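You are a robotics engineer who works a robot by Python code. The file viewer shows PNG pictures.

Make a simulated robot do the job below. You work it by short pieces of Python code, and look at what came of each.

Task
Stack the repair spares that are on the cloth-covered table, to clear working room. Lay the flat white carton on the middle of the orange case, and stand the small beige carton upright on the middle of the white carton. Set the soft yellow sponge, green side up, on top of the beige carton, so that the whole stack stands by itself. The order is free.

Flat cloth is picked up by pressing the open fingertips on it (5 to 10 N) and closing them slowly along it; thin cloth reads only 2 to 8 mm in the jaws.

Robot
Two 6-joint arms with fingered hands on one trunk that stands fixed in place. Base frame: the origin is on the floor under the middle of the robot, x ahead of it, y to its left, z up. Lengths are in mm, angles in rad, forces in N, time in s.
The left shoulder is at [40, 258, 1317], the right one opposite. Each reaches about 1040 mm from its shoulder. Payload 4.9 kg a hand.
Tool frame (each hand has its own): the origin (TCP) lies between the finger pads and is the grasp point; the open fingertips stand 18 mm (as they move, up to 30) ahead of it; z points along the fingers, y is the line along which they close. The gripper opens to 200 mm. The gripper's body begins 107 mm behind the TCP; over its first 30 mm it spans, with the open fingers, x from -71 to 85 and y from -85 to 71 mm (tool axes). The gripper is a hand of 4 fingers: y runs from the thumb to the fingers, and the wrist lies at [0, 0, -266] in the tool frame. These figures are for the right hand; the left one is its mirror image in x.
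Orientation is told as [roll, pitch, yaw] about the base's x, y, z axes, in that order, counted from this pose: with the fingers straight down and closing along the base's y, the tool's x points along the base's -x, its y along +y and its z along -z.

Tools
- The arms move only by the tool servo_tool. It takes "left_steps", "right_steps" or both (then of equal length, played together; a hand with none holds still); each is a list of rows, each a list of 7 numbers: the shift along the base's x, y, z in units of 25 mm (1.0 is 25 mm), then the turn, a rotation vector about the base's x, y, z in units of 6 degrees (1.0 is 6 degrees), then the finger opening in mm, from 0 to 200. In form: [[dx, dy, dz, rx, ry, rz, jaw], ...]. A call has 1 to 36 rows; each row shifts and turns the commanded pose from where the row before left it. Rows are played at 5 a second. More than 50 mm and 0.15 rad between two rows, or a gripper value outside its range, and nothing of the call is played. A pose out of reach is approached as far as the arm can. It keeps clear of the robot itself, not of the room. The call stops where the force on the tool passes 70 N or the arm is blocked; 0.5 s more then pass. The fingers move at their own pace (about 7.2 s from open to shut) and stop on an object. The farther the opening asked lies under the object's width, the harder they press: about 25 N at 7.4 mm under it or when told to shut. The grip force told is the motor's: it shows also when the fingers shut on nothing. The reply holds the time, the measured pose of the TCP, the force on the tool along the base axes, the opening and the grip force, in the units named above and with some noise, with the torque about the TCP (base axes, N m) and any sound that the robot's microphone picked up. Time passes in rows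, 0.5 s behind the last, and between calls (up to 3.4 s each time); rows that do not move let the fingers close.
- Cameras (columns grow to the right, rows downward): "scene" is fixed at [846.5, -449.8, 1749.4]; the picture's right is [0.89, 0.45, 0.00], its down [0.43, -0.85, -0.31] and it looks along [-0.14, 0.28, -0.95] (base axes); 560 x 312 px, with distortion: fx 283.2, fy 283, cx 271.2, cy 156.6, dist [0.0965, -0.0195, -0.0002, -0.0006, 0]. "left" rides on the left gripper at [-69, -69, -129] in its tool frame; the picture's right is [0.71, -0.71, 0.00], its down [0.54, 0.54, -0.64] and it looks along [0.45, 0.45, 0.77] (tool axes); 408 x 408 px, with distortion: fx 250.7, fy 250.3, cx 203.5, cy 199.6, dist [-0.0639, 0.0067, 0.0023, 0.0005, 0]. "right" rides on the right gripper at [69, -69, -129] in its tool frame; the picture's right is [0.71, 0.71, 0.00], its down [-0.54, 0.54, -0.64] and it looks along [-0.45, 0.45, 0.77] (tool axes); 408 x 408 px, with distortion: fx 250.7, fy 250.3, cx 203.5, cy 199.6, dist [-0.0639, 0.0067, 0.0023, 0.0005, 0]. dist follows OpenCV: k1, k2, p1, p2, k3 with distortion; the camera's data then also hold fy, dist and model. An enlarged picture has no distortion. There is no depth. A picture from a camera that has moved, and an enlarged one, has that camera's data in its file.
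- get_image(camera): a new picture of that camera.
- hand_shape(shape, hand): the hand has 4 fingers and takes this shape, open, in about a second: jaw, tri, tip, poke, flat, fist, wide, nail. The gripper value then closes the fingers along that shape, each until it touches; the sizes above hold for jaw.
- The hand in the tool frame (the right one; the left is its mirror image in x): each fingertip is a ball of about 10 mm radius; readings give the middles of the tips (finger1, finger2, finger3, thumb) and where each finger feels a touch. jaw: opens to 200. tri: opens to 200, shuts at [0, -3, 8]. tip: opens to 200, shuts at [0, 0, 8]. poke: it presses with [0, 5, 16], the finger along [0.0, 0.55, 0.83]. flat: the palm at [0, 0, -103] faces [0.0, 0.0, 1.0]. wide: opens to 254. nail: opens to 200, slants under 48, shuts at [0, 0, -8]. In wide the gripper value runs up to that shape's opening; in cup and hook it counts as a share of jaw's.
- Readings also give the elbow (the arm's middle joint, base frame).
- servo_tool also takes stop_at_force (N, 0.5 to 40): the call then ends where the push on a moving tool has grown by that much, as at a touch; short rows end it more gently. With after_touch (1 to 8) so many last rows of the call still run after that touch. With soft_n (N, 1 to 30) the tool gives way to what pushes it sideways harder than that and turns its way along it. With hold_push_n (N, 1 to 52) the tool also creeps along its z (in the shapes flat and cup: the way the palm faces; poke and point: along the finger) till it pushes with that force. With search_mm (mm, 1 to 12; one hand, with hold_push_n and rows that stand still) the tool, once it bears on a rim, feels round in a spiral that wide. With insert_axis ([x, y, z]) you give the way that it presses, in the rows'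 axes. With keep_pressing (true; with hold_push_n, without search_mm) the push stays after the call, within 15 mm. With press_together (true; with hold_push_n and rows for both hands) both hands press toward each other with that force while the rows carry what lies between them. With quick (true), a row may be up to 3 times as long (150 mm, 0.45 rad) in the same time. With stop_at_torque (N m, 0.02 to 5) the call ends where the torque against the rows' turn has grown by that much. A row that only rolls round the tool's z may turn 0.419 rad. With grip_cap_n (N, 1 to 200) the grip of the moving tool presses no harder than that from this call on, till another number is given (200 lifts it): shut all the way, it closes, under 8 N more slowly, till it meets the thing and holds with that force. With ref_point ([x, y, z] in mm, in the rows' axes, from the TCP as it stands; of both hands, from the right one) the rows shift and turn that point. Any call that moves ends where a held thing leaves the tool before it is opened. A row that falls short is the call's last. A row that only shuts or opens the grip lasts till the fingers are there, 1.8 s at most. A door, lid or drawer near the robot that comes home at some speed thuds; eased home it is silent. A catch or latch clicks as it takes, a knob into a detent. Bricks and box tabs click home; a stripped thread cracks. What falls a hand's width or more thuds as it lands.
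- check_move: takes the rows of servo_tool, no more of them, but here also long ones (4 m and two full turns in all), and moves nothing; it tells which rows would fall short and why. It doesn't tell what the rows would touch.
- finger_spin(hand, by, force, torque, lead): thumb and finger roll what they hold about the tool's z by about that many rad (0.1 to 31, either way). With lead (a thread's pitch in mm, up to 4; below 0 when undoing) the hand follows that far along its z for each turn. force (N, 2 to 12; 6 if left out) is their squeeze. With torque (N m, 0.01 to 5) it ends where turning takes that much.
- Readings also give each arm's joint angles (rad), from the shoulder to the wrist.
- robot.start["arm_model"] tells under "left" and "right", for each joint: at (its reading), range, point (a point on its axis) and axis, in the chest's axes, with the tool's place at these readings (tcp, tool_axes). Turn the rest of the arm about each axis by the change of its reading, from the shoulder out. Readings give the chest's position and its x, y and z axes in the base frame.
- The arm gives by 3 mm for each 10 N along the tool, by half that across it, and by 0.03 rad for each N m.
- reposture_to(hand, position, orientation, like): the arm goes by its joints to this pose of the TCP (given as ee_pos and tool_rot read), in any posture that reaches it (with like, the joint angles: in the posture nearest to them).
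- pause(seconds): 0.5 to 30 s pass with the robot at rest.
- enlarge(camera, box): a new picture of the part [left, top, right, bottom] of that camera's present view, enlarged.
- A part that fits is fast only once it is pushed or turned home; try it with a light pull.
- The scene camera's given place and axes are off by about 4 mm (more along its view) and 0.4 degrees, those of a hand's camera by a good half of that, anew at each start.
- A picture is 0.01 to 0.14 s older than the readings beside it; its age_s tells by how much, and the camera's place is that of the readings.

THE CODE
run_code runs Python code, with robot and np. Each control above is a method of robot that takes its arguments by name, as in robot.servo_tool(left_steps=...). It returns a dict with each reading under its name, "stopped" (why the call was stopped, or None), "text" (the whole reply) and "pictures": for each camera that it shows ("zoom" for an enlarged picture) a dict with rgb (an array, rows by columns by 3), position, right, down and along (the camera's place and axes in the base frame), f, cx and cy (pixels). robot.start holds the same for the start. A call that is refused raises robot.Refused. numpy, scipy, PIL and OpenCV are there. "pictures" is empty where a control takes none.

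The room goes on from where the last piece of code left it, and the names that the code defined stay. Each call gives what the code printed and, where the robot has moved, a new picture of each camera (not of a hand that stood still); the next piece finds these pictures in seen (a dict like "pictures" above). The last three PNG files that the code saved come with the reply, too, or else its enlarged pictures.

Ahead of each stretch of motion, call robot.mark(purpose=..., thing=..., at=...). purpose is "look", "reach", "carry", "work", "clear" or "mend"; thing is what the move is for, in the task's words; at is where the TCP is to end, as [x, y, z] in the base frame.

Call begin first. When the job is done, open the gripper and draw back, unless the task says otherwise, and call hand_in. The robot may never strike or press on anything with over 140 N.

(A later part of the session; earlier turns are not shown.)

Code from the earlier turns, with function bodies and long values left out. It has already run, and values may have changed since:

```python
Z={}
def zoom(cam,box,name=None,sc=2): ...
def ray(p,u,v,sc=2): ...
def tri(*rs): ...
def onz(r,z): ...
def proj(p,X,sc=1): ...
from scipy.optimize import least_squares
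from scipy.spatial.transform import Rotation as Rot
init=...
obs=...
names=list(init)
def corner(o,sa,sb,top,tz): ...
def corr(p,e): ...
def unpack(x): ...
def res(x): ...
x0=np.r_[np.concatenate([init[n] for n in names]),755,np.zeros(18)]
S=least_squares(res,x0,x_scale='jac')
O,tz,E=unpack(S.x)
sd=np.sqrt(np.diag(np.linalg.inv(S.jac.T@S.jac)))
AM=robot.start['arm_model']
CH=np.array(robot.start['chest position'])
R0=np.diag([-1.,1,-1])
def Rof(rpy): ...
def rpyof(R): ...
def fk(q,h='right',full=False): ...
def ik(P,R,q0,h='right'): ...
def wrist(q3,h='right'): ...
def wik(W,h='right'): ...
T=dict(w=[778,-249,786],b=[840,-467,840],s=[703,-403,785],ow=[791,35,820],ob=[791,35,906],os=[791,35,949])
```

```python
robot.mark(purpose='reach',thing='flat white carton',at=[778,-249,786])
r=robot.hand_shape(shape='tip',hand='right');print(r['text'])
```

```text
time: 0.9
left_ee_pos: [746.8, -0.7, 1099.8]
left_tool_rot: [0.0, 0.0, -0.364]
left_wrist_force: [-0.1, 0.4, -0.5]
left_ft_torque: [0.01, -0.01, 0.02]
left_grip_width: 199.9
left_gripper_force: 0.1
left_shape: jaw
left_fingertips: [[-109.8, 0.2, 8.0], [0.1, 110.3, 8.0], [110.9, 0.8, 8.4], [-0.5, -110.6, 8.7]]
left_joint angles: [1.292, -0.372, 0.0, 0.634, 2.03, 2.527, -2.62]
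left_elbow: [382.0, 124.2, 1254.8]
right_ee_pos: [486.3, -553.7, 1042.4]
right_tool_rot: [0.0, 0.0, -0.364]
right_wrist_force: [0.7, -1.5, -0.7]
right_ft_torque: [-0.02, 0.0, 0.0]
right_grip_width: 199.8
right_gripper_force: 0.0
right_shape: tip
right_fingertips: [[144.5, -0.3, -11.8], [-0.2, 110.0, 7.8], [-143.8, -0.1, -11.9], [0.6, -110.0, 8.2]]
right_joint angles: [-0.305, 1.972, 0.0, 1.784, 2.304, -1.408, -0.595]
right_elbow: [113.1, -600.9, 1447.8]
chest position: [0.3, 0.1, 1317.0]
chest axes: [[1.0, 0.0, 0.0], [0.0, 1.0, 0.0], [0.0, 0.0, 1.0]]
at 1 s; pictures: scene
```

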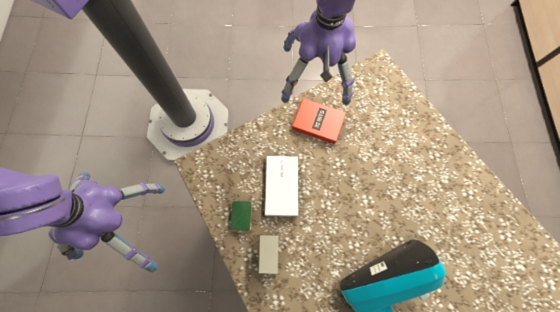

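```python
def Rg(psi,ty,tx):
    # fingers lean toward heading psi by ty, and toward heading psi+90deg by tx (degrees)
    return (Rot.from_euler('z',psi)*Rot.from_euler('x',np.radians(tx))*Rot.from_euler('y',-np.radians(ty))).as_matrix()@R0
def tcp_for(pinch,R,zt=8): return np.array(pinch,float)-R[:,2]*zt
def hd(psi): return np.array([np.cos(psi),np.sin(psi),0])
pw=O['w'][2]-np.pi/2; po=O['o'][2]; OC=np.r_[O['o'][:2],0]
keys=[('w pre',np.r_[O['w'][:2],900]-8*hd(pw),Rg(pw,13,1)),('w pick',np.r_[O['w'][:2],785]-8*hd(pw),Rg(pw,13,1)),
('w over',OC+[0,0,860]-8*hd(po),Rg(po,14,1)),('w place',OC+[0,0,819]-8*hd(po),Rg(po,14,1)),
('b pick',np.r_[O['b'][:2],835],Rg(pw,22,8)),('b over',OC+[0,0,940],Rg(po,22,8)),('b place',OC+[0,0,902],Rg(po,22,8)),
('s pick',np.r_[O['s'][:2],779],Rg(pw,9,4)),('s over',OC+[0,0,985],Rg(po,9,4)),('s place',OC+[0,0,943],Rg(po,9,4))]
for q0 in ([1,0,0,.7,2,-2,0],[1,0,0,.7,-2,2,0],[1,0,0,.7,1,2,0],[1,0,0,.7,-1,-2,0],[1,0,0,.7,-2,-2,2.5],[1,0,0,.7,2,2,-2.5]):
    print(q0);q=q0
    for n,p,R in keys:
        q,e=ik(tcp_for(p,R),R,q);print('  ',n,q,round(e,1))
```

```text
[1, 0, 0, 0.7, 2, -2, 0]
   w pre [ 0.89 -0.11  0.    0.91  0.44 -2.09  0.29] 0.0
   w pick [ 0.89 -0.1   0.    0.62  0.25 -1.7   0.17] 0.0
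   w over [ 0.98 -0.4   0.    0.57  0.22 -1.6  -0.86] 0.0
   w place [ 1.03 -0.38  0.    0.38  0.17 -1.42 -0.9 ] 0.0
   b pick [ 1.08  0.18  0.    0.35  0.19 -1.31 -0.15] 0.0
   b over [ 0.84 -0.4   0.    0.98  0.36 -1.75 -0.88] 4.3
   b place [ 0.8  -0.4   0.    0.94  0.3  -1.65 -0.92] 0.0
   s pick [ 0.59  0.2   0.    1.1   0.67 -1.89  0.06] 0.0
   s over [ 1.2  -0.38  0.    0.51  0.51 -1.9  -0.73] 0.0
   s place [ 1.19 -0.37  0.    0.43  0.45 -1.77 -0.79] 0.0
[1, 0, 0, 0.7, -2, 2, 0]
   w pre [ 0.5   0.33  0.    1.3  -2.86  1.63  2.05] 233.6
   w pick [ 1.08  0.12  0.    0.03 -2.86  0.99  1.96] 187.0
   w over [ 1.18 -0.19  0.    0.03 -2.86  1.01  1.01] 165.3
   w place [ 1.13 -0.19  0.    0.03 -2.86  0.93  1.02] 155.3
   b pick [ 1.15  0.33  0.    0.03 -2.86  0.84  1.84] 136.8
   b over [ 1.29 -0.19  0.    0.03 -2.86  1.09  1.04] 144.7
   b place [ 1.24 -0.2   0.    0.03 -2.86  1.02  1.04] 134.9
   s pick [ 1.05  0.33  0.    0.03 -2.86  1.15  1.77] 151.1
   s over [ 1.34 -0.17  0.    0.03 -2.86  1.28  1.02] 184.4
   s place [ 1.29 -0.17  0.    0.03 -2.86  1.22  1.01] 175.8
[1, 0, 0, 0.7, 1, 2, 0]
   w pre [ 0.89 -0.11  0.    0.91  2.16  2.09  2.01] 0.0
   w pick [ 0.89 -0.1   0.    0.62  2.36  1.7   2.28] 0.0
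   w over [ 0.98 -0.4   0.    0.57  2.41  1.6   1.33] 0.0
   w place [ 1.03 -0.38  0.    0.38  2.49  1.42  1.43] 0.0
   b pick [1.08 0.18 0.   0.35 2.6  1.31 2.26] 0.0
   b over [ 0.84 -0.4   0.    0.98  2.42  1.75  1.19] 4.3
   b place [ 0.8  -0.4   0.    0.94  2.45  1.65  1.23] 0.0
   s pick [0.59 0.2  0.   1.1  2.6  1.89 1.99] 0.0
   s over [ 1.2  -0.38  0.    0.51  2.43  1.9   1.19] 0.0
   s place [ 1.19 -0.37  0.    0.43  2.49  1.77  1.25] 0.0
[1, 0, 0, 0.7, -1, -2, 0]
   w pre [ 0.89 -0.11  0.    0.91  0.44 -2.09  0.29] 0.0
   w pick [ 0.89 -0.1   0.    0.62  0.25 -1.7   0.17] 0.0
   w over [ 0.98 -0.4   0.    0.57  0.22 -1.6  -0.86] 0.0
   w place [ 1.03 -0.38  0.    0.38  0.17 -1.42 -0.9 ] 0.0
   b pick [ 1.08  0.18  0.    0.35  0.19 -1.31 -0.15] 0.0
   b over [ 0.84 -0.4   0.    0.98  0.36 -1.75 -0.88] 4.3
   b place [ 0.8  -0.4   0.    0.94  0.3  -1.65 -0.92] 0.0
   s pick [ 0.59  0.2   0.    1.1   0.67 -1.89  0.06] 0.0
   s over [ 1.2  -0.38  0.    0.51  0.51 -1.9  -0.73] 0.0
   s place [ 1.19 -0.37  0.    0.43  0.45 -1.77 -0.79] 0.0
[1, 0, 0, 0.7, -2, -2, 2.5]
   w pre [ 0.89 -0.11  0.    0.91  0.44 -2.09  0.29] 0.0
   w pick [ 0.89 -0.1   0.    0.62  0.25 -1.7   0.17] 0.0
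   w over [ 0.98 -0.4   0.    0.57  0.22 -1.6  -0.86] 0.0
   w place [ 1.03 -0.38  0.    0.38  0.17 -1.42 -0.9 ] 0.0
   b pick [ 1.08  0.18  0.    0.35  0.19 -1.31 -0.15] 0.0
   b over [ 0.84 -0.4   0.    0.98  0.36 -1.75 -0.88] 4.3
   b place [ 0.8  -0.4   0.    0.94  0.3  -1.65 -0.92] 0.0
   s pick [ 0.59  0.2   0.    1.1   0.67 -1.89  0.06] 0.0
   s over [ 1.2  -0.38  0.    0.51  0.51 -1.9  -0.73] 0.0
   s place [ 1.19 -0.37  0.    0.43  0.45 -1.77 -0.79] 0.0
[1, 0, 0, 0.7, 2, 2, -2.5]
   w pre [ 1.19 -0.25  0.    0.03  2.04  1.28 -3.  ] 201.2
   w pick [ 1.06 -0.21  0.    0.03  2.07  1.1  -3.  ] 157.2
   w over [ 0.92 -0.37  0.    0.03  1.39  0.24 -3.  ] 264.6
   w place [ 0.89 -0.36  0.    0.03  1.39  0.22 -3.  ] 246.1
   b pick [ 1.09  0.06  0.    0.03  2.05  0.8  -3.  ] 153.3
   b over [ 1.29 -0.19  0.    0.03 -2.86  1.09  1.04] 144.7
   b place [ 1.24 -0.2   0.    0.03 -2.86  1.02  1.04] 134.9
   s pick [ 1.05  0.33  0.    0.03 -2.86  1.15  1.77] 151.1
   s over [ 1.34 -0.17  0.    0.03 -2.86  1.28  1.02] 184.4
   s place [ 1.29 -0.17  0.    0.03 -2.86  1.22  1.01] 175.8
at 1 s; pictures: none, as the robot has not moved
```

```python
Rw=Rg(pw,13,2)
Pw_pinch=np.r_[O['w'][:2],785]-7*hd(pw)
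Ppre=tcp_for(Pw_pinch,Rw)+[-15,0,170]
qpre,e=ik(Ppre,Rw,[.9,-.1,0,.9,.4,-2,.3]);print(Ppre,qpre,e,rpyof(Rw))
qc=np.array(r['right_joint angles'])
for s in np.linspace(0,1,11):
    p,R,pts=fk(qc+(qpre-qc)*s,full=True);print(round(s,1),p,R[:,2],pts[3])
rowsL=[[-40/25/8,340/25/8,0,0,0,0,200]]*8
print(robot.check_move(left_steps=rowsL)['text'])
P0=robot.start['pictures']['scene']
for uv in [(177,162),(247,311),(385,52)]: print('table',onz(ray(P0,*uv,sc=1),761))
for uv in [(341,284),(415,241),(444,275)]: print('teal',onz(ray(P0,*uv,sc=1),761),onz(ray(P0,*uv,sc=1),900))
```

```text
[ 758.47 -241.36  962.79] [ 0.87 -0.11  0.    1.09  0.57 -2.31  0.39] 3.5272622962919396e-13 [ 0.04 -0.23 -1.13]
0.0 [ 486.45 -553.12 1042.14] [-0.  0. -1.] [ 115.36 -601.51 1446.13]
0.1 [ 503.05 -606.51 1037.74] [ 0.1  -0.02 -0.99] [  85.87 -624.24 1381.05]
0.2 [ 516.68 -647.55 1019.14] [ 0.17 -0.05 -0.98] [  72.6  -631.09 1308.76]
0.3 [ 532.01 -670.7   988.36] [ 0.22 -0.07 -0.97] [  76.93 -621.78 1235.57]
0.4 [ 553.05 -671.61  950.3 ] [ 0.23 -0.08 -0.97] [  98.18 -596.7  1167.87]
0.5 [ 582.03 -647.95  912.15] [ 0.22 -0.08 -0.97] [ 133.72 -556.95 1111.55]
0.6 [ 618.64 -599.83  882.13] [ 0.2  -0.08 -0.98] [ 179.22 -504.24 1071.29]
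0.7 [ 659.98 -529.92  867.9 ] [ 0.17 -0.08 -0.98] [ 229.12 -440.86 1050.14]
0.8 [ 701.07 -442.91  875.19] [ 0.14 -0.09 -0.99] [ 277.25 -369.56 1049.19]
0.9 [ 735.92 -344.7   906.86] [ 0.12 -0.13 -0.98] [ 317.41 -293.42 1067.48]
1.0 [ 758.47 -241.36  962.79] [ 0.13 -0.19 -0.97] [ 344.14 -215.75 1102.05]
left hand would fall short: row 2, 3, 4, 5, 6, 7, 8 (row 2: joint 5, 6 at its end (1 is at the shoulder); short by 18.0 mm and 0.0 rad; no clear posture reaches the last pose from here; it does with the tool turned by [0.489, -0.192, 0.0] rad about the base axes)
left fingertips at the last pose, as now bent (base frame): [[808.0, 300.0, 1093.0], [745.0, 442.0, 1093.0], [603.0, 378.0, 1093.0], [666.0, 236.0, 1093.0]]
table [ 404.08 -330.09  761.  ]
table [ 857.03 -633.29  761.  ]
table [908.89 452.22 761.  ]
teal [1084.44 -434.55  761.  ] [1050.98 -436.7   900.  ]
teal [1247.94 -204.46  761.  ] [1191.49 -238.96  900.  ]
teal [1353.95 -260.99  761.  ] [1282.58 -287.55  900.  ]
at 1 s; pictures: scene
```

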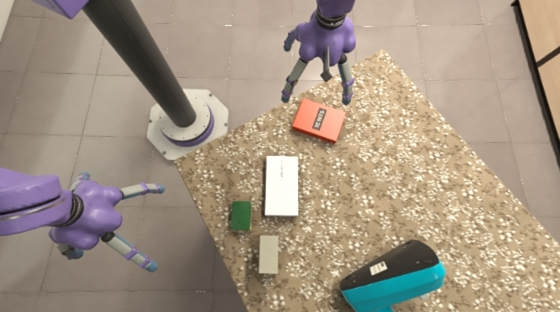

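```python
def rows_from(poses,jaws):
    out=[]
    for (p0,Ra),(p1,Rb),j in zip(poses[:-1],poses[1:],jaws):
        out.append([float(v) for v in np.r_[(p1-p0)/25,Rot.from_matrix(Rb@Ra.T).as_rotvec()/np.radians(6),j]])
    return out
ql=np.array(r['left_joint angles']);ql2=ql.copy();ql2[1]=0.12
ss=(1-np.cos(np.linspace(0,np.pi,14)))/2
posesL=[fk(ql+(ql2-ql)*s,'left') for s in ss]
rowsL=rows_from(posesL,[200]*13);print(np.array(rowsL),posesL[-1])
print(robot.check_move(left_steps=rowsL)['text'])
for P in ([745,-260,1040],[720,-330,1040],[680,-420,1050],[745,-260,1000]):
    qe,e=ik(np.array(P,float),Rw,qpre);tr=np.array([fk(qc+(qe-qc)*s)[0] for s in np.linspace(0,1,21)])
    d=np.array(P)-tr[0];d=d/np.linalg.norm(d)
    print(P,qe,round(e,1),tr[:,2].min(),np.linalg.norm(np.cross(tr-tr[0],d),axis=1).max())
```

```text
[[  0.07   0.21  -0.02   0.02   0.     0.07 200.  ]
 [  0.2    0.62  -0.06   0.06  -0.     0.19 200.  ]
 [  0.29   1.01  -0.08   0.09   0.     0.31 200.  ]
 [  0.34   1.34  -0.1    0.12  -0.     0.41 200.  ]
 [  0.32   1.61  -0.09   0.14   0.     0.48 200.  ]
 [  0.26   1.78  -0.07   0.15  -0.     0.53 200.  ]
 [  0.16   1.85  -0.05   0.16   0.     0.54 200.  ]
 [  0.06   1.8   -0.02   0.15  -0.     0.53 200.  ]
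 [ -0.03   1.64   0.01   0.14  -0.     0.48 200.  ]
 [ -0.09   1.38   0.03   0.12  -0.     0.41 200.  ]
 [ -0.11   1.05   0.03   0.09  -0.     0.31 200.  ]
 [ -0.09   0.65   0.02   0.06  -0.     0.19 200.  ]
 [ -0.03   0.22   0.01   0.02  -0.     0.07 200.  ]] (array([ 779.4 ,  377.84, 1091.52]), array([[-0.99, -0.11, -0.03],
       [-0.11,  0.99,  0.13],
       [ 0.02,  0.13, -0.99]]))
every row is in reach
left fingertips at the last pose, as now bent (base frame): [[888.0, 391.0, 1081.0], [767.0, 488.0, 1098.0], [670.0, 367.0, 1085.0], [791.0, 271.0, 1068.0]]
[745, -260, 1040] [ 0.92 -0.09  0.    1.21  0.83 -2.64  0.59] 0.0 918.1126003984331 161.9497708551896
[720, -330, 1040] [ 0.85  0.04  0.    1.34  1.06 -2.8   0.66] 0.0 941.3811173974623 130.96753854931512
[680, -420, 1050] [ 0.77  0.26  0.    1.46  1.32 -2.86  0.7 ] 13.7 974.2768479469211 98.94234413579832
[745, -260, 1000] [ 0.87 -0.09  0.    1.19  0.71 -2.5   0.49] 0.0 896.1081284215275 173.797379532997
at 1 s; pictures: scene
```

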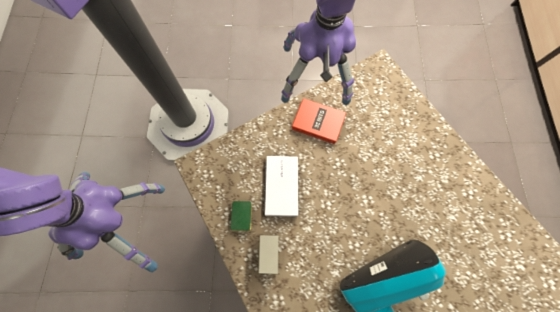

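```python
robot.mark(purpose='clear',thing='orange case',at=[780,378,1092])
r=robot.servo_tool(left_steps=rowsL);print(r['stopped'],r['left_ee_pos'])
P=np.array([750,-250,1010.]);qe,e=ik(P,Rw,qpre)
robot.mark(purpose='reach',thing='flat white carton',at=P.tolist())
try:
    r=robot.reposture_to(hand='right',position=P.tolist(),orientation=rpyof(Rw).tolist(),like=qe.tolist());print(r['text'])
except robot.Refused as ex: print('refused',ex)
```

```text
None [779.5, 377.6, 1091.5]
time: 11.2
left_ee_pos: [777.3, 378.6, 1091.2]
left_tool_rot: [0.134, 0.019, 0.112]
left_wrist_force: [0.0, 0.8, -0.3]
left_ft_torque: [-0.01, 0.02, 0.02]
left_grip_width: 200.0
left_gripper_force: 0.1
left_shape: jaw
left_fingertips: [[-109.8, 0.2, 8.0], [0.1, 110.3, 8.0], [110.9, 0.8, 8.4], [-0.5, -110.6, 8.7]]
left_joint angles: [1.295, 0.119, 0.0, 0.63, 2.023, 2.531, -2.621]
left_elbow: [405.1, 300.3, 1245.3]
right_ee_pos: [750.6, -250.7, 1010.1]
right_tool_rot: [0.035, -0.228, -1.131]
right_wrist_force: [-0.5, -0.2, 0.2]
right_ft_torque: [-0.01, 0.02, 0.0]
right_grip_width: 199.5
right_gripper_force: 0.1
right_shape: tip
right_fingertips: [[144.7, -0.8, -11.7], [-0.2, 110.0, 7.8], [-144.7, -0.3, -11.6], [0.6, -110.0, 8.2]]
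right_joint angles: [0.895, -0.105, 0.0, 1.166, 0.707, -2.508, 0.504]
right_elbow: [349.7, -221.7, 1109.1]
chest position: [0.3, 0.3, 1317.0]
chest axes: [[1.0, 0.0, 0.0], [0.0, 1.0, -0.0001], [0.0, 0.0001, 1.0]]
at 11 s; pictures: scene, right, left
```

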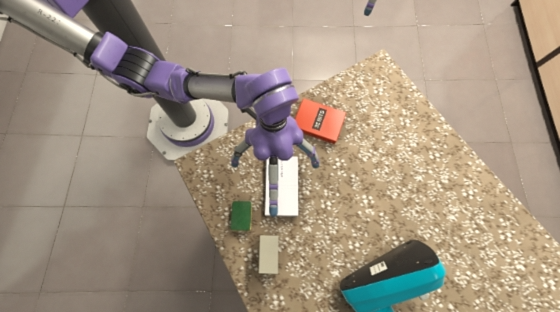

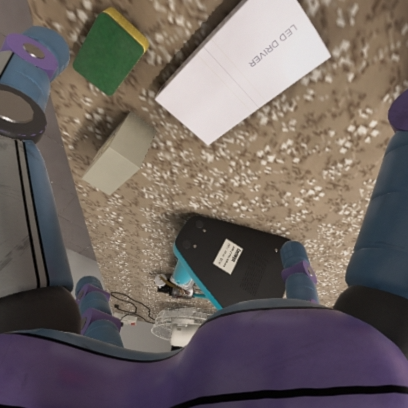

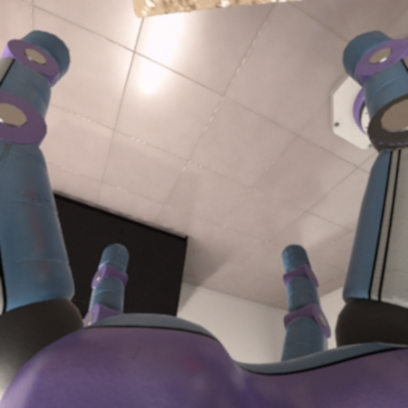

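```python
zoom('right',[145,0,340,195],'rw2')
zoom('right',[70,100,170,200],'rb2')
zoom('right',[60,0,165,105],'rs2')
for im,n in (('rw2','w'),('rb2','b'),('rs2','s')):
    for sa in (-1,1):
        for sb in (-1,1):
            print(im,sa,sb,[proj(corr(Z[im],E['r']),corner(O[n],sa,sb,t,tz),2).round() for t in (1,0)])
```

```text
rw2 -1 -1 [array([ 47., 435.]), array([ 70., 390.])]
rw2 -1 1 [array([ 545., -124.]), array([ 538., -144.])]
rw2 1 -1 [array([259., 621.]), array([269., 573.])]
rw2 1 1 [array([760., 250.]), array([739., 208.])]
rb2 -1 -1 [array([102., 637.]), array([281., 352.])]
rb2 -1 1 [array([320., 386.]), array([494.,  93.])]
rb2 1 -1 [array([333., 772.]), array([474., 485.])]
rb2 1 1 [array([575., 560.]), array([703., 261.])]
rs2 -1 -1 [array([119., 522.]), array([191., 459.])]
rs2 -1 1 [array([322.,  96.]), array([395.,  48.])]
rs2 1 -1 [array([413., 756.]), array([464., 686.])]
rs2 1 1 [array([651., 416.]), array([698., 354.])]
at 11 s; pictures: rw2.png, rb2.png, rs2.png
```

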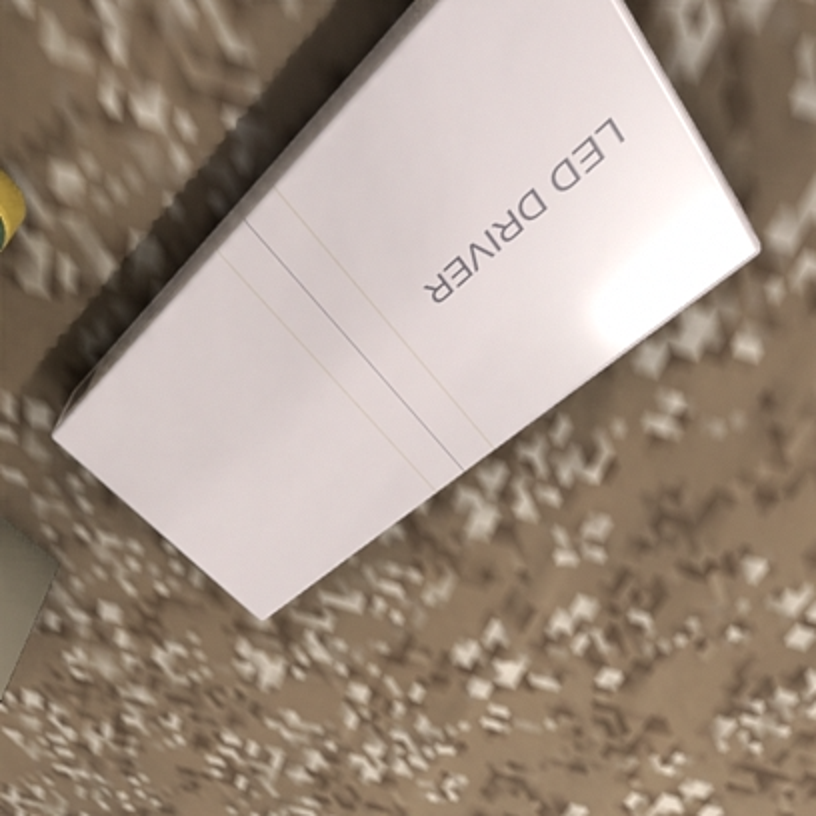

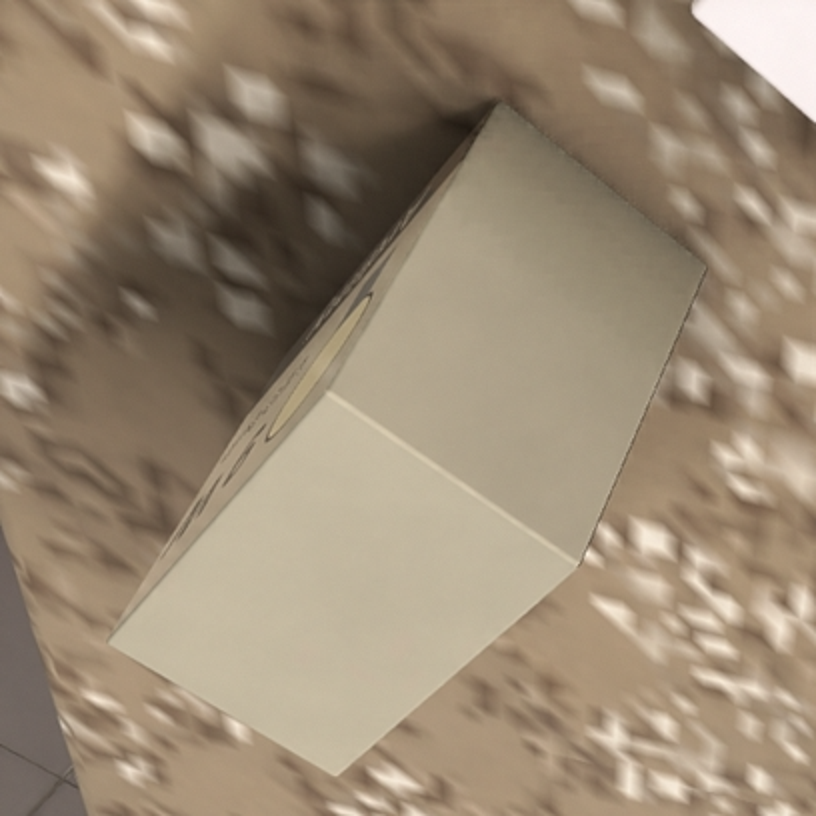

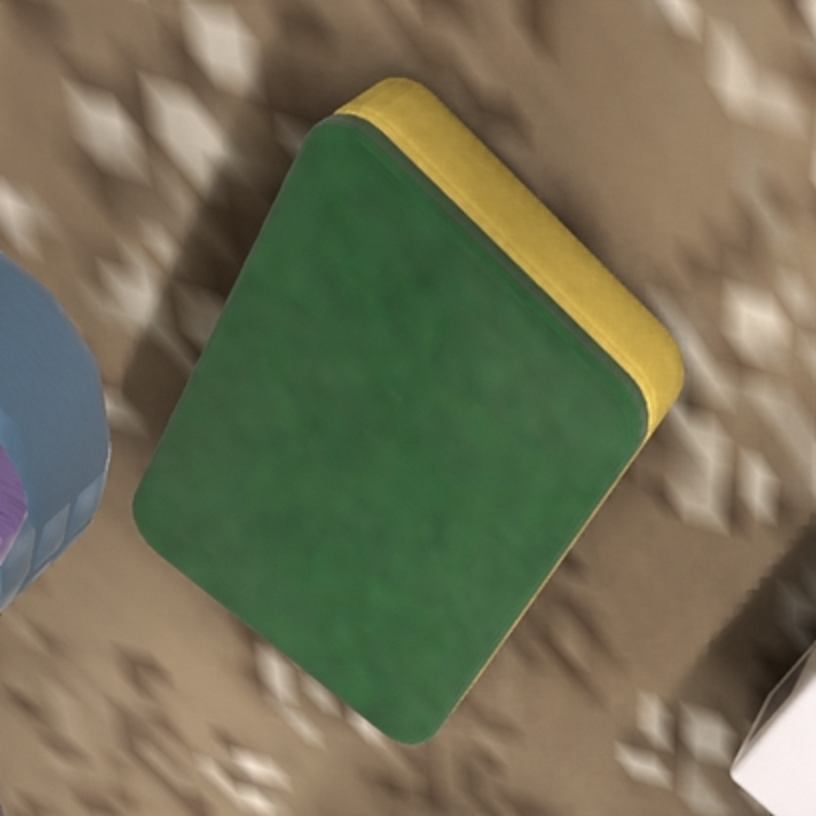

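```python
obs+=[('rw2','w',-1,-1,1,51,436),('rw2','w',1,-1,1,262,621),('rw2','w',1,1,1,762,250),
('rb2','b',-1,-1,1,107,642),('rb2','b',-1,1,1,328,392),('rb2','b',1,-1,1,337,777),('rb2','b',1,1,1,580,566),('rb2','b',-1,1,0,499,98),('rb2','b',1,1,0,708,266)]
S=least_squares(res,S.x,x_scale='jac'); O,tz,E=unpack(S.x)
sd=np.sqrt(np.diag(np.linalg.inv(S.jac.T@S.jac)))
np.set_printoptions(precision=3)
print(S.cost,tz,E)
for n in O: print(n,O[n],unpack(sd)[0][n])
pw=O['w'][2]-np.pi/2; po=O['o'][2]; OC=np.r_[O['o'][:2],0]
def cur(): return np.array(r['right_ee_pos']),Rof(r['right_tool_rot'])
for ty,tx,d in [(13,2,0),(13,2,5),(13,2,10),(15,2,0),(15,2,5),(12,2,10),(12,2,15),(17,2,0)]:
    R=Rg(po,ty,tx);p=tcp_for(OC+[0,0,O['o'][5]+24]-d*hd(po),R)
    t=robot.check_move(right_steps=rows_from([cur(),(p+[0,0,40],R),(p,R)],[200,200]))['text']
    print(ty,tx,d,ik(p,R,qpre),t.split('\n')[0])
```

```text
20.317838959014857 759.4890002970175 {'s': array([-2.511,  3.713, -3.576, -0.001, -0.004, -0.001]), 'r': array([ 1.314, -0.897, -0.763, -0.002, -0.   , -0.001]), 'l': array([-1.712,  0.482,  0.292, -0.   , -0.001, -0.002])}
b [ 840.75  -467.26     0.453   54.782  103.628  856.938] [0.705 0.774 0.002 0.214 0.292 1.92 ]
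w [ 777.911 -248.52     0.453  109.162  206.694  792.72 ] [1.031 1.17  0.002 0.444 0.602 2.053]
s [ 703.511 -402.73     0.454   64.012   94.64   790.366] [1.041 1.001 0.005 0.57  0.514 2.049]
o [791.892  36.929   0.107 169.231 123.717 793.267] [1.429 1.921 0.003 0.83  0.828 2.237]
l [791.834  37.139   0.105  29.741  89.932 794.066] [1.403 1.9   0.004 0.336 0.503 2.21 ]
13 2 0 (array([ 1.149, -0.367,  0.   ,  0.17 ,  0.185, -1.305, -0.928]), np.float64(5.943182803893928)) right hand would fall short: row 1, 2 (row 1: the arm would meet the robot's body; short by 124.0 mm and 0.471 rad; no clear posture reaches the last pose from here)
13 2 5 (array([ 1.149, -0.368,  0.   ,  0.17 ,  0.187, -1.313, -0.923]), np.float64(2.2909437770105225)) right hand would fall short: row 1, 2 (row 1: the arm would meet the robot's body; short by 133.0 mm and 0.506 rad; no clear posture reaches the last pose from here)
13 2 10 (array([ 1.074, -0.373,  0.   ,  0.303,  0.194, -1.395, -0.909]), np.float64(5.237676827665305e-13)) right hand would fall short: row 1, 2 (row 1: the arm would meet the robot's body; short by 139.0 mm and 0.524 rad; another posture of the arm reaches the last pose)
15 2 0 (array([ 1.113, -0.371,  0.   ,  0.227,  0.163, -1.306, -0.926]), np.float64(6.820161793274875e-12)) right hand would fall short: row 1, 2 (row 1: the arm would meet the robot's body; short by 141.0 mm and 0.524 rad; another posture of the arm reaches the last pose)
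15 2 5 (array([ 1.017, -0.378,  0.   ,  0.395,  0.17 , -1.401, -0.915]), np.float64(4.88387208176047e-13)) right hand would fall short: row 1, 2 (row 1: the arm would meet the robot's body; short by 147.0 mm and 0.559 rad; no clear posture reaches the last pose from here)
12 2 10 (array([ 1.15 , -0.369,  0.   ,  0.17 ,  0.201, -1.337, -0.917]), np.float64(1.7847852970978504)) right hand would fall short: row 1, 2 (row 1: the arm would meet the robot's body; short by 131.0 mm and 0.489 rad; no clear posture reaches the last pose from here)
12 2 15 (array([ 1.062, -0.374,  0.   ,  0.325,  0.209, -1.431, -0.901]), np.float64(7.3673070296276e-13)) right hand would fall short: row 1, 2 (row 1: the arm would meet the robot's body; short by 138.0 mm and 0.524 rad; no clear posture reaches the last pose from here)
17 2 0 (array([ 0.978, -0.382,  0.   ,  0.455,  0.145, -1.387, -0.925]), np.float64(3.313755319885237e-13)) right hand would fall short: row 1, 2 (row 1: the arm would meet the robot's body; short by 153.0 mm and 0.576 rad; no clear posture reaches the last pose from here)
at 11 s; pictures: scene
```

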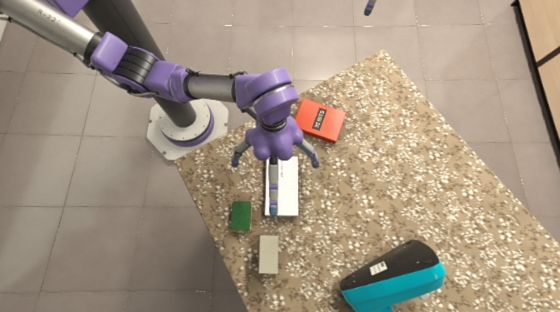

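```python
import re
qc=np.array(r['right_joint angles']);print(fk(qc)[0],cur()[0])
def chk(poses,j=200):
    return robot.check_move(right_steps=rows_from(poses,[j]*(len(poses)-1)))['text'].split('\n')[0]
for q1,q4 in [(.7,.8),(.8,.8),(.9,.8),(.9,.5),(1.0,.5),(1.1,.5),(1.2,.5),(1.3,.5)]:
    qa=np.array([q1,-.15,0,q4,.3,-1.6,-.5])
    qs=[qc+(qa-qc)*s for s in np.linspace(0,1,6)]
    for q2 in np.arange(-.16,-.405,-.01):
        q=qa.copy();q[1]=q2;qs.append(q)
    t=chk([cur()]+[fk(q) for q in qs[1:]])
    m=re.search(r'row (\d+)',t)
    print(q1,q4,qs[int(m.group(1))][1] if m else None,t[t.find('('):][:120])
```

```text
[ 750.105 -249.346 1010.754] [ 750.6 -250.7 1010.1]
0.7 0.8 -0.29000000000000015 (row 19: the arm would meet the robot's body; short by 10.0 mm and 0.017 rad; no clear posture reaches the last pose fro
0.8 0.8 -0.31000000000000016 (row 21: the arm would meet the robot's body; short by 5.0 mm and 0.0 rad; no clear posture reaches the last pose from h
0.9 0.8 -0.3400000000000002 (row 24: the arm would meet the robot's body; short by 10.0 mm and 0.017 rad; no clear posture reaches the last pose fro
0.9 0.5 -0.3400000000000002 (row 24: the arm would meet the robot's body; short by 12.0 mm and 0.017 rad; no clear posture reaches the last pose fro
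1.0 0.5 -0.3600000000000002 (row 26: the arm would meet the robot's body; short by 11.0 mm and 0.017 rad; no clear posture reaches the last pose fro
1.1 0.5 -0.3800000000000002 (row 28: the arm would meet the robot's body; short by 10.0 mm and 0.017 rad; no clear posture reaches the last pose fro
1.2 0.5 -0.40000000000000024 (row 30: the arm would meet the robot's body; short by 10.0 mm and 0.017 rad; no clear posture reaches the last pose fro
1.3 0.5 None h
at 11 s; pictures: scene
```

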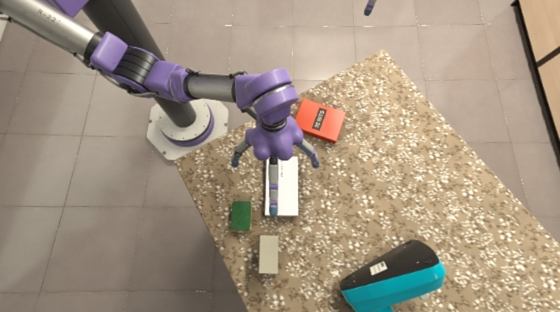

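```python
from scipy.spatial.transform import Slerp
cmd=[cur()]
def ease(n): return (1-np.cos(np.linspace(0,np.pi,n+1)))/2
def line(a,b,n,eased=True):
    sl=Slerp([0,1],Rot.from_matrix([a[1],b[1]]))
    return [(a[0]+(b[0]-a[0])*s,sl(s).as_matrix()) for s in (ease(n) if eased else np.linspace(0,1,n+1))]
def show():
    print('\n'.join(l for l in r['text'].split('\n') if not l.startswith(('left_','chest'))))
def tips():
    p,R=cur();return np.array([p+R@np.array(t) for t in r['right_fingertips']])
def go(poses,jaw,**kw):
    global r
    jaws=jaw if hasattr(jaw,'__len__') else [jaw]*(len(poses)-1)
    r=robot.servo_tool(right_steps=rows_from(poses,jaws),**kw);cmd[0]=poses[-1];show()
Pw_pinch=np.r_[O['w'][:2],tz+24]-7*hd(pw)
P=tcp_for(Pw_pinch,Rw)+[0,0,60]
robot.mark(purpose='reach',thing='flat white carton',at=tcp_for(Pw_pinch,Rw).tolist())
go(line(cur(),(P,Rw),11),138);print(P,tips())
```

```text
time: 13.8
right_ee_pos: [773.0, -240.0, 851.6]
right_tool_rot: [0.035, -0.228, -1.131]
right_wrist_force: [-0.6, 0.3, -0.3]
right_ft_torque: [-0.03, 0.0, 0.03]
right_grip_width: 139.8
right_gripper_force: 0.1
right_shape: tip
right_fingertips: [[143.6, -0.1, -12.0], [-0.8, 78.6, 7.7], [-143.2, 0.4, -11.3], [-0.3, -78.9, 8.1]]
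right_joint angles: [0.855, -0.103, 0.0, 0.824, 0.346, -1.902, 0.225]
right_elbow: [342.0, -220.0, 1099.0]
right joints allow a turn about the tool's z of: [2.793, -3.142]
[ 773.818 -240.724  851.279] [[ 711.82  -111.197  830.821]
 [ 845.128 -208.158  846.964]
 [ 831.306 -363.905  894.982]
 [ 703.078 -275.936  841.093]]
at 14 s; pictures: scene, right
```

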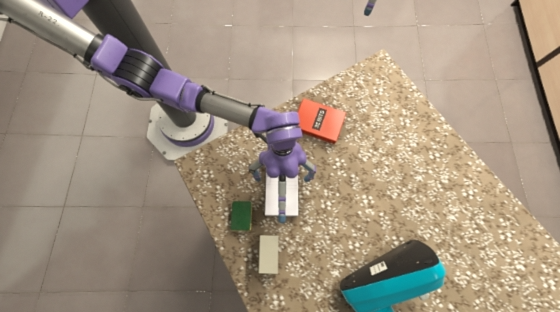

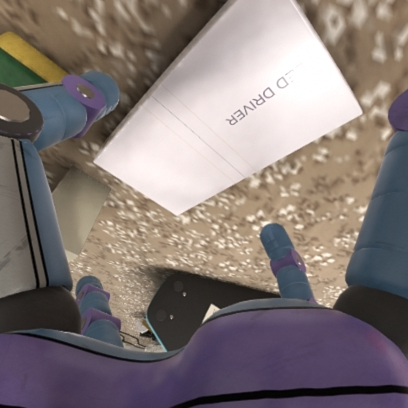

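```python
zoom('right',[85,85,225,225],'rw3')
zoom('right',[290,60,380,150],'rw4')
zoom('right',[40,160,140,260],'rb3')
for im,n in (('rw3','w'),('rw4','w'),('rb3','b')):
    for sa in (-1,1):
        for sb in (-1,1):
            print(im,sa,sb,[proj(corr(Z[im],E['r']),corner(O[n],sa,sb,t,tz),2).round() for t in (1,0)])
```

```text
rw3 -1 -1 [array([ 46., 453.]), array([121., 334.])]
rw3 -1 1 [array([1067., -751.]), array([1057., -799.])]
rw3 1 -1 [array([533., 760.]), array([564., 640.])]
rw3 1 1 [array([1609.,  162.]), array([1542.,   26.])]
rw4 -1 -1 [array([-1662.,   909.]), array([-1553.,   735.])]
rw4 -1 1 [array([-174., -847.]), array([-189., -917.])]
rw4 1 -1 [array([-953., 1357.]), array([-908., 1181.])]
rw4 1 1 [array([616., 484.]), array([518., 286.])]
rb3 -1 -1 [array([-268.,  785.]), array([ 66., 310.])]
rb3 -1 1 [array([-113.,  586.]), array([261.,  50.])]
rb3 1 -1 [array([ 87., 915.]), array([344., 451.])]
rb3 1 1 [array([312., 766.]), array([577., 240.])]
at 14 s; pictures: rw3.png, rw4.png, rb3.png
```

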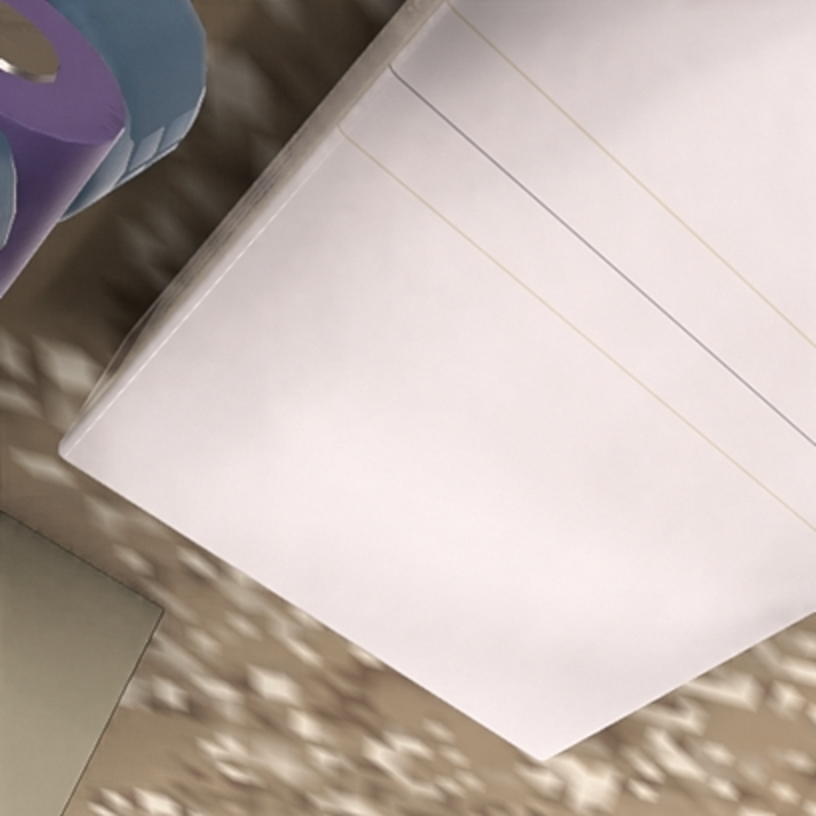

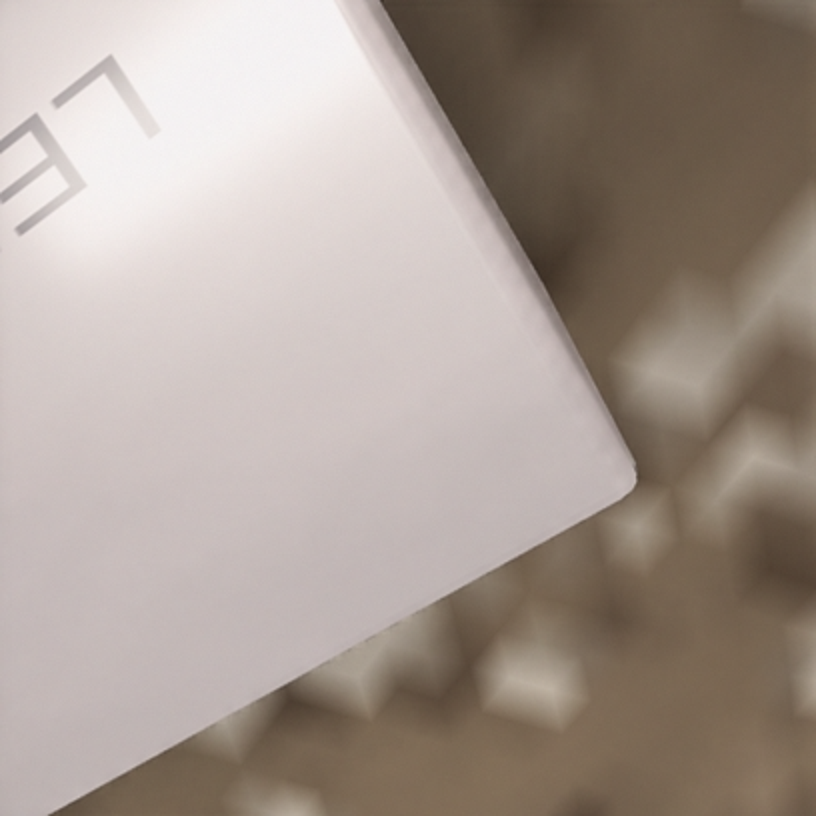

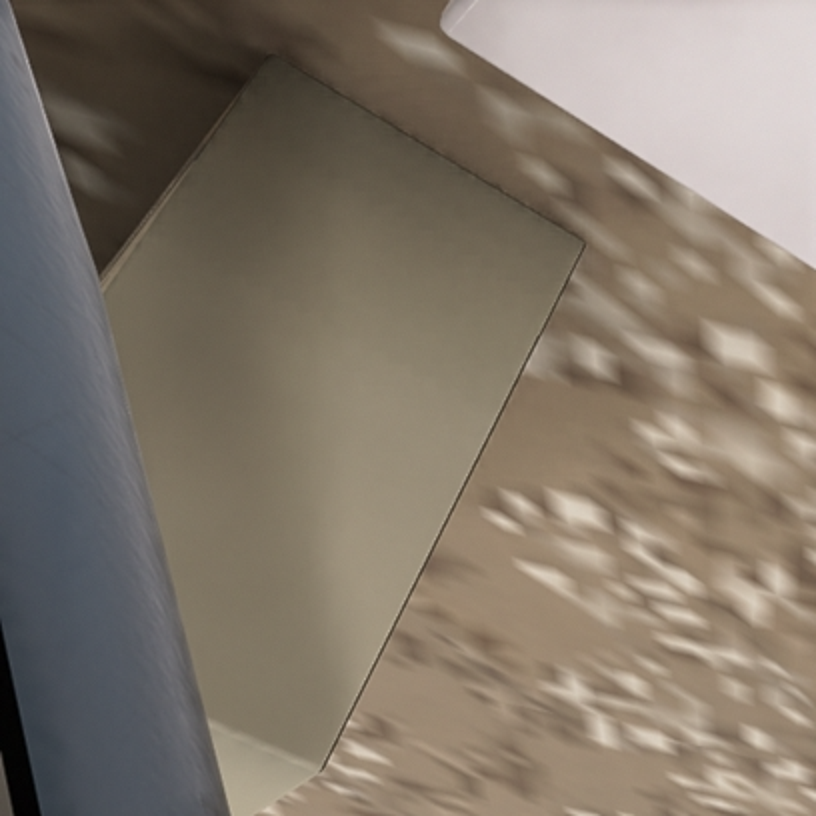

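```python
obs+=[('rw3','w',-1,-1,1,56,454),('rw3','w',1,-1,1,543,762),('rw4','w',1,1,1,644,487),('rb3','b',-1,1,0,273,53),('rb3','b',1,1,0,586,242),('rb3','b',1,1,1,323,770)]
def res(x):
    O,tz,E=unpack(x); r=[]
    for im,n,sa,sb,t,u,v in obs:
        X=corner(O[n],sa,sb,t,tz);p=Z[im]
        sg=np.hypot(3 if n in 'os' else 1.5, 0.5*2*p['f']/np.linalg.norm(X-p['position']))
        r+=list((proj(corr(p,E[im[0]]),X,2)-[u,v])/sg)
    r+=list(E['s'][:3]/[3,3,5])+list(E['s'][3:]/.005)
    for c in 'rl': r+=list(E[c][:3]/2)+list(E[c][3:]/.003)
    r.append((O['l'][5]-O['o'][5]-.7)/.5)
    return np.array(r)
S=least_squares(res,S.x,x_scale='jac'); O,tz,E=unpack(S.x)
sd=np.sqrt(np.diag(np.linalg.inv(S.jac.T@S.jac)))
print(S.cost,tz,E)
for n in O: print(n,O[n],unpack(sd)[0][n])
pw=O['w'][2]-np.pi/2; po=O['o'][2]; OC=np.r_[O['o'][:2],0]
qc=np.array(r['right_joint angles']);print(fk(qc)[0],cur()[0])
def marg(q): return q[1]-np.interp(q[0],[.6,.7,.8,.9,1,1.1,1.2,1.27],[-.25,-.277,-.303,-.325,-.346,-.367,-.387,-.4])
for dpsi,ty,tx,d in [(0,14,5,8),(0,14,6,8),(0,13,5,12),(0,13,6,12),(.15,14.5,3,8),(.15,14.5,4,8),(.15,13.5,3,12),(.15,13.5,4,12),(.3,14.5,1,8),(.3,14.5,2,8),(.3,13.5,2,12)]:
    R=Rg(po+dpsi,ty,tx);p=tcp_for(OC+[0,0,O['o'][5]+23]-d*hd(po+dpsi),R)
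    q,e=ik(p,R,qpre)
    t=chk([cur(),(p+[0,-120,50],R),(p+[0,-25,20],R),(p+[0,-4,5],R),(p,R),(p-[0,0,4],R)])
    print(dpsi,ty,tx,d,q[[0,1,3]],round(e,1),round(marg(q),3),t[:170])
```

```text
24.718786482929833 758.223751052484 {'s': array([-2.51 ,  2.705, -4.686, -0.001, -0.003, -0.   ]), 'r': array([ 0.093, -1.243, -0.219, -0.002,  0.003,  0.002]), 'l': array([-2.647,  0.918,  0.403, -0.001, -0.002, -0.002])}
b [ 841.109 -467.027    0.449   54.873  103.706  855.782] [0.664 0.856 0.003 0.289 0.37  1.74 ]
w [ 778.67  -247.511    0.45   109.417  207.219  791.746] [0.978 1.076 0.003 0.458 0.516 1.769]
s [ 703.791 -402.189    0.452   64.305   94.817  789.38 ] [0.967 1.05  0.006 0.709 0.615 1.893]
o [792.972  38.182   0.106 169.469 123.77  793.132] [1.415 1.654 0.004 0.845 0.873 2.011]
l [792.89   38.361   0.104  29.739  89.967 793.955] [1.388 1.634 0.005 0.465 0.585 1.979]
[ 773.704 -239.199  850.787] [ 773.  -240.   851.6]
0 14 5 8 [ 1.014 -0.361  0.405] 0.0 -0.012 right hand would fall short: row 2, 3, 4, 5 (row 2: the arm would meet the robot's body; short by 11.0 mm and 0.0 rad; another posture of the arm reaches the last pose)
0 14 6 8 [ 1.003 -0.356  0.426] 0.0 -0.009 right hand would fall short: row 2, 3, 4, 5 (row 2: the arm would meet the robot's body; short by 5.0 mm and 0.0 rad; another posture of the arm reaches the last pose)
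0 13 5 12 [ 1.019 -0.36   0.4  ] 0.0 -0.011 right hand would fall short: row 2, 3, 4, 5 (row 2: the arm would meet the robot's body; short by 9.0 mm and 0.0 rad; another posture of the arm reaches the last pose)
0 13 6 12 [ 1.007 -0.355  0.422] 0.0 -0.008 right hand would fall short: row 2, 3, 4, 5 (row 2: the arm would meet the robot's body; short by 3.0 mm and 0.0 rad; another posture of the arm reaches the last pose)
0.15 14.5 3 8 [ 1.015 -0.358  0.404] 0.0 -0.009 right hand would fall short: row 2, 3, 4, 5 (row 2: the arm would meet the robot's body; short by 3.0 mm and 0.0 rad; another posture of the arm reaches the last pose)
0.15 14.5 4 8 [ 1.011 -0.352  0.413] 0.0 -0.004 every row is in reach
0.15 13.5 3 12 [ 1.02  -0.358  0.399] 0.0 -0.008 right hand would fall short: row 3, 4, 5 (row 3: the arm would meet the robot's body; short by 26.0 mm and 0.0 rad; another posture of the arm reaches the last pose)
0.15 13.5 4 12 [ 1.016 -0.352  0.407] 0.0 -0.003 every row is in reach
0.3 14.5 1 8 [ 1.032 -0.354  0.377] 0.0 -0.001 every row is in reach
0.3 14.5 2 8 [ 1.036 -0.348  0.371] 0.0 0.006 every row is in reach
0.3 13.5 2 12 [ 1.041 -0.348  0.365] 0.0 0.007 every row is in reach
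at 14 s; pictures: scene
```

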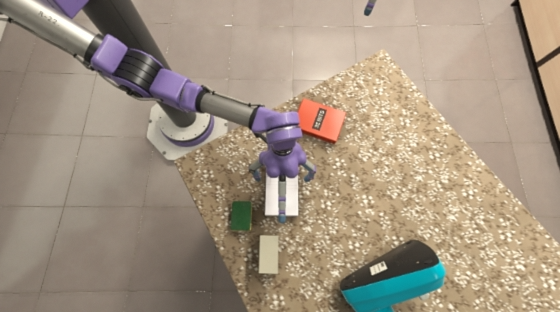

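```python
Rw=Rg(pw,11.5,1.5)
Pw_pinch=np.r_[O['w'][:2],tz+22.5]-9*hd(pw)
P=tcp_for(Pw_pinch,Rw)
robot.mark(purpose='reach',thing='flat white carton',at=P.tolist())
go(line(cmd[0],(P,Rw),10,False),128,stop_at_force=3);print(P,tips(),r['stopped'])
if not r['stopped']:
    go([cmd[0]]*4,95,grip_cap_n=16);print(tips())
```

```text
time: 16.6
right_ee_pos: [773.6, -237.3, 788.3]
right_tool_rot: [0.03, -0.201, -1.117]
right_wrist_force: [0.2, -0.9, -0.2]
right_ft_torque: [0.01, -0.01, 0.03]
right_grip_width: 127.2
right_gripper_force: 0.1
right_shape: tip
right_fingertips: [[145.3, -0.3, -14.0], [-0.2, 72.5, 7.9], [-146.2, 0.0, -14.1], [-0.8, -72.8, 7.7]]
right_joint angles: [0.892, -0.091, 0.0, 0.607, 0.274, -1.679, 0.148]
right_elbow: [349.0, -223.8, 1108.4]
right joints allow a turn about the tool's z of: [2.793, -3.142]
[ 773.872 -238.062  788.56 ] [[ 709.315 -107.141  772.994]
 [ 839.533 -206.631  782.733]
 [ 834.787 -363.714  831.299]
 [ 709.614 -271.576  778.778]] None
time: 18.3
right_ee_pos: [771.7, -236.2, 787.9]
right_tool_rot: [0.03, -0.189, -1.119]
right_wrist_force: [-0.8, 2.3, 1.6]
right_mean force: [-0.3, 0.68, 0.12]
right_ft_torque: [0.38, 0.15, 0.02]
right_grip_width: 104.3
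right_gripper_force: 16.2
right_shape: tip
right_fingertips: [[134.3, -0.2, -3.8], [0.0, 61.8, 7.3], [-119.2, -0.1, 3.9], [0.1, -61.6, 7.6]]
right_touch: [[136.3, 0.1, 3.5], [-0.1, 54.9, 6.6], -, [-0.3, -54.8, 8.6]]
right_joint angles: [0.895, -0.087, 0.0, 0.606, 0.29, -1.682, 0.147]
right_elbow: [353.9, -224.8, 1109.4]
right joints allow a turn about the tool's z of: [2.793, -3.142]
[[ 713.518 -117.023  766.393]
 [ 827.918 -210.056  782.554]
 [ 823.149 -342.182  806.463]
 [ 717.242 -264.49   778.605]]
at 18 s; pictures: scene, right
```

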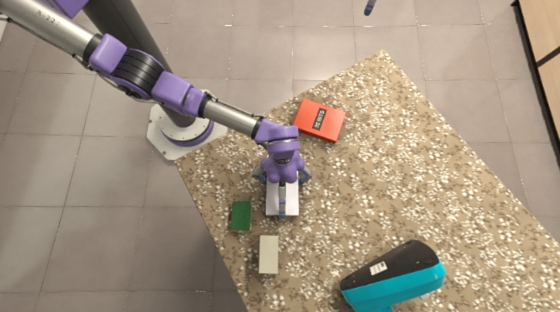

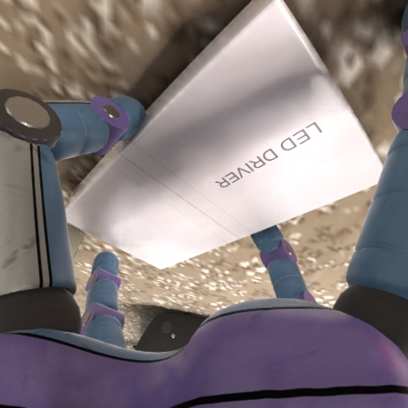

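```python
grasp_w=cur()
robot.mark(purpose='carry',thing='flat white carton',at=[783,35,823])
P=cmd[0][0]+[0,8,45]
go(line(cmd[0],(P,Rw),5),95);print(tips(),r['stopped'])
Z['rw5']=robot.get_image(camera='right')['pictures']['right']
zoom('right',[50,170,190,310],'rw6');zoom('right',[220,0,408,188],'rw7')
```

```text
time: 19.8
right_ee_pos: [773.6, -228.4, 832.5]
right_tool_rot: [0.033, -0.199, -1.119]
right_wrist_force: [0.7, -0.6, -1.3]
right_ft_torque: [0.04, 0.03, 0.01]
right_grip_width: 104.3
right_gripper_force: 15.9
right_shape: tip
right_fingertips: [[116.5, -0.4, 5.9], [0.0, 61.8, 7.3], [-114.6, 0.4, 5.9], [0.1, -61.6, 7.6]]
right_touch: [-, [0.6, 55.0, 7.3], -, [-0.2, -53.9, 7.8]]
right_joint angles: [0.874, -0.108, 0.0, 0.75, 0.34, -1.845, 0.206]
right_elbow: [343.4, -220.2, 1103.8]
right joints allow a turn about the tool's z of: [2.793, -3.142]
[[ 724.067 -126.798  803.676]
 [ 829.839 -202.264  827.347]
 [ 823.688 -330.254  849.388]
 [ 719.225 -256.794  823.042]] None
at 20 s; pictures: scene, right, rw6.png, rw7.png
```

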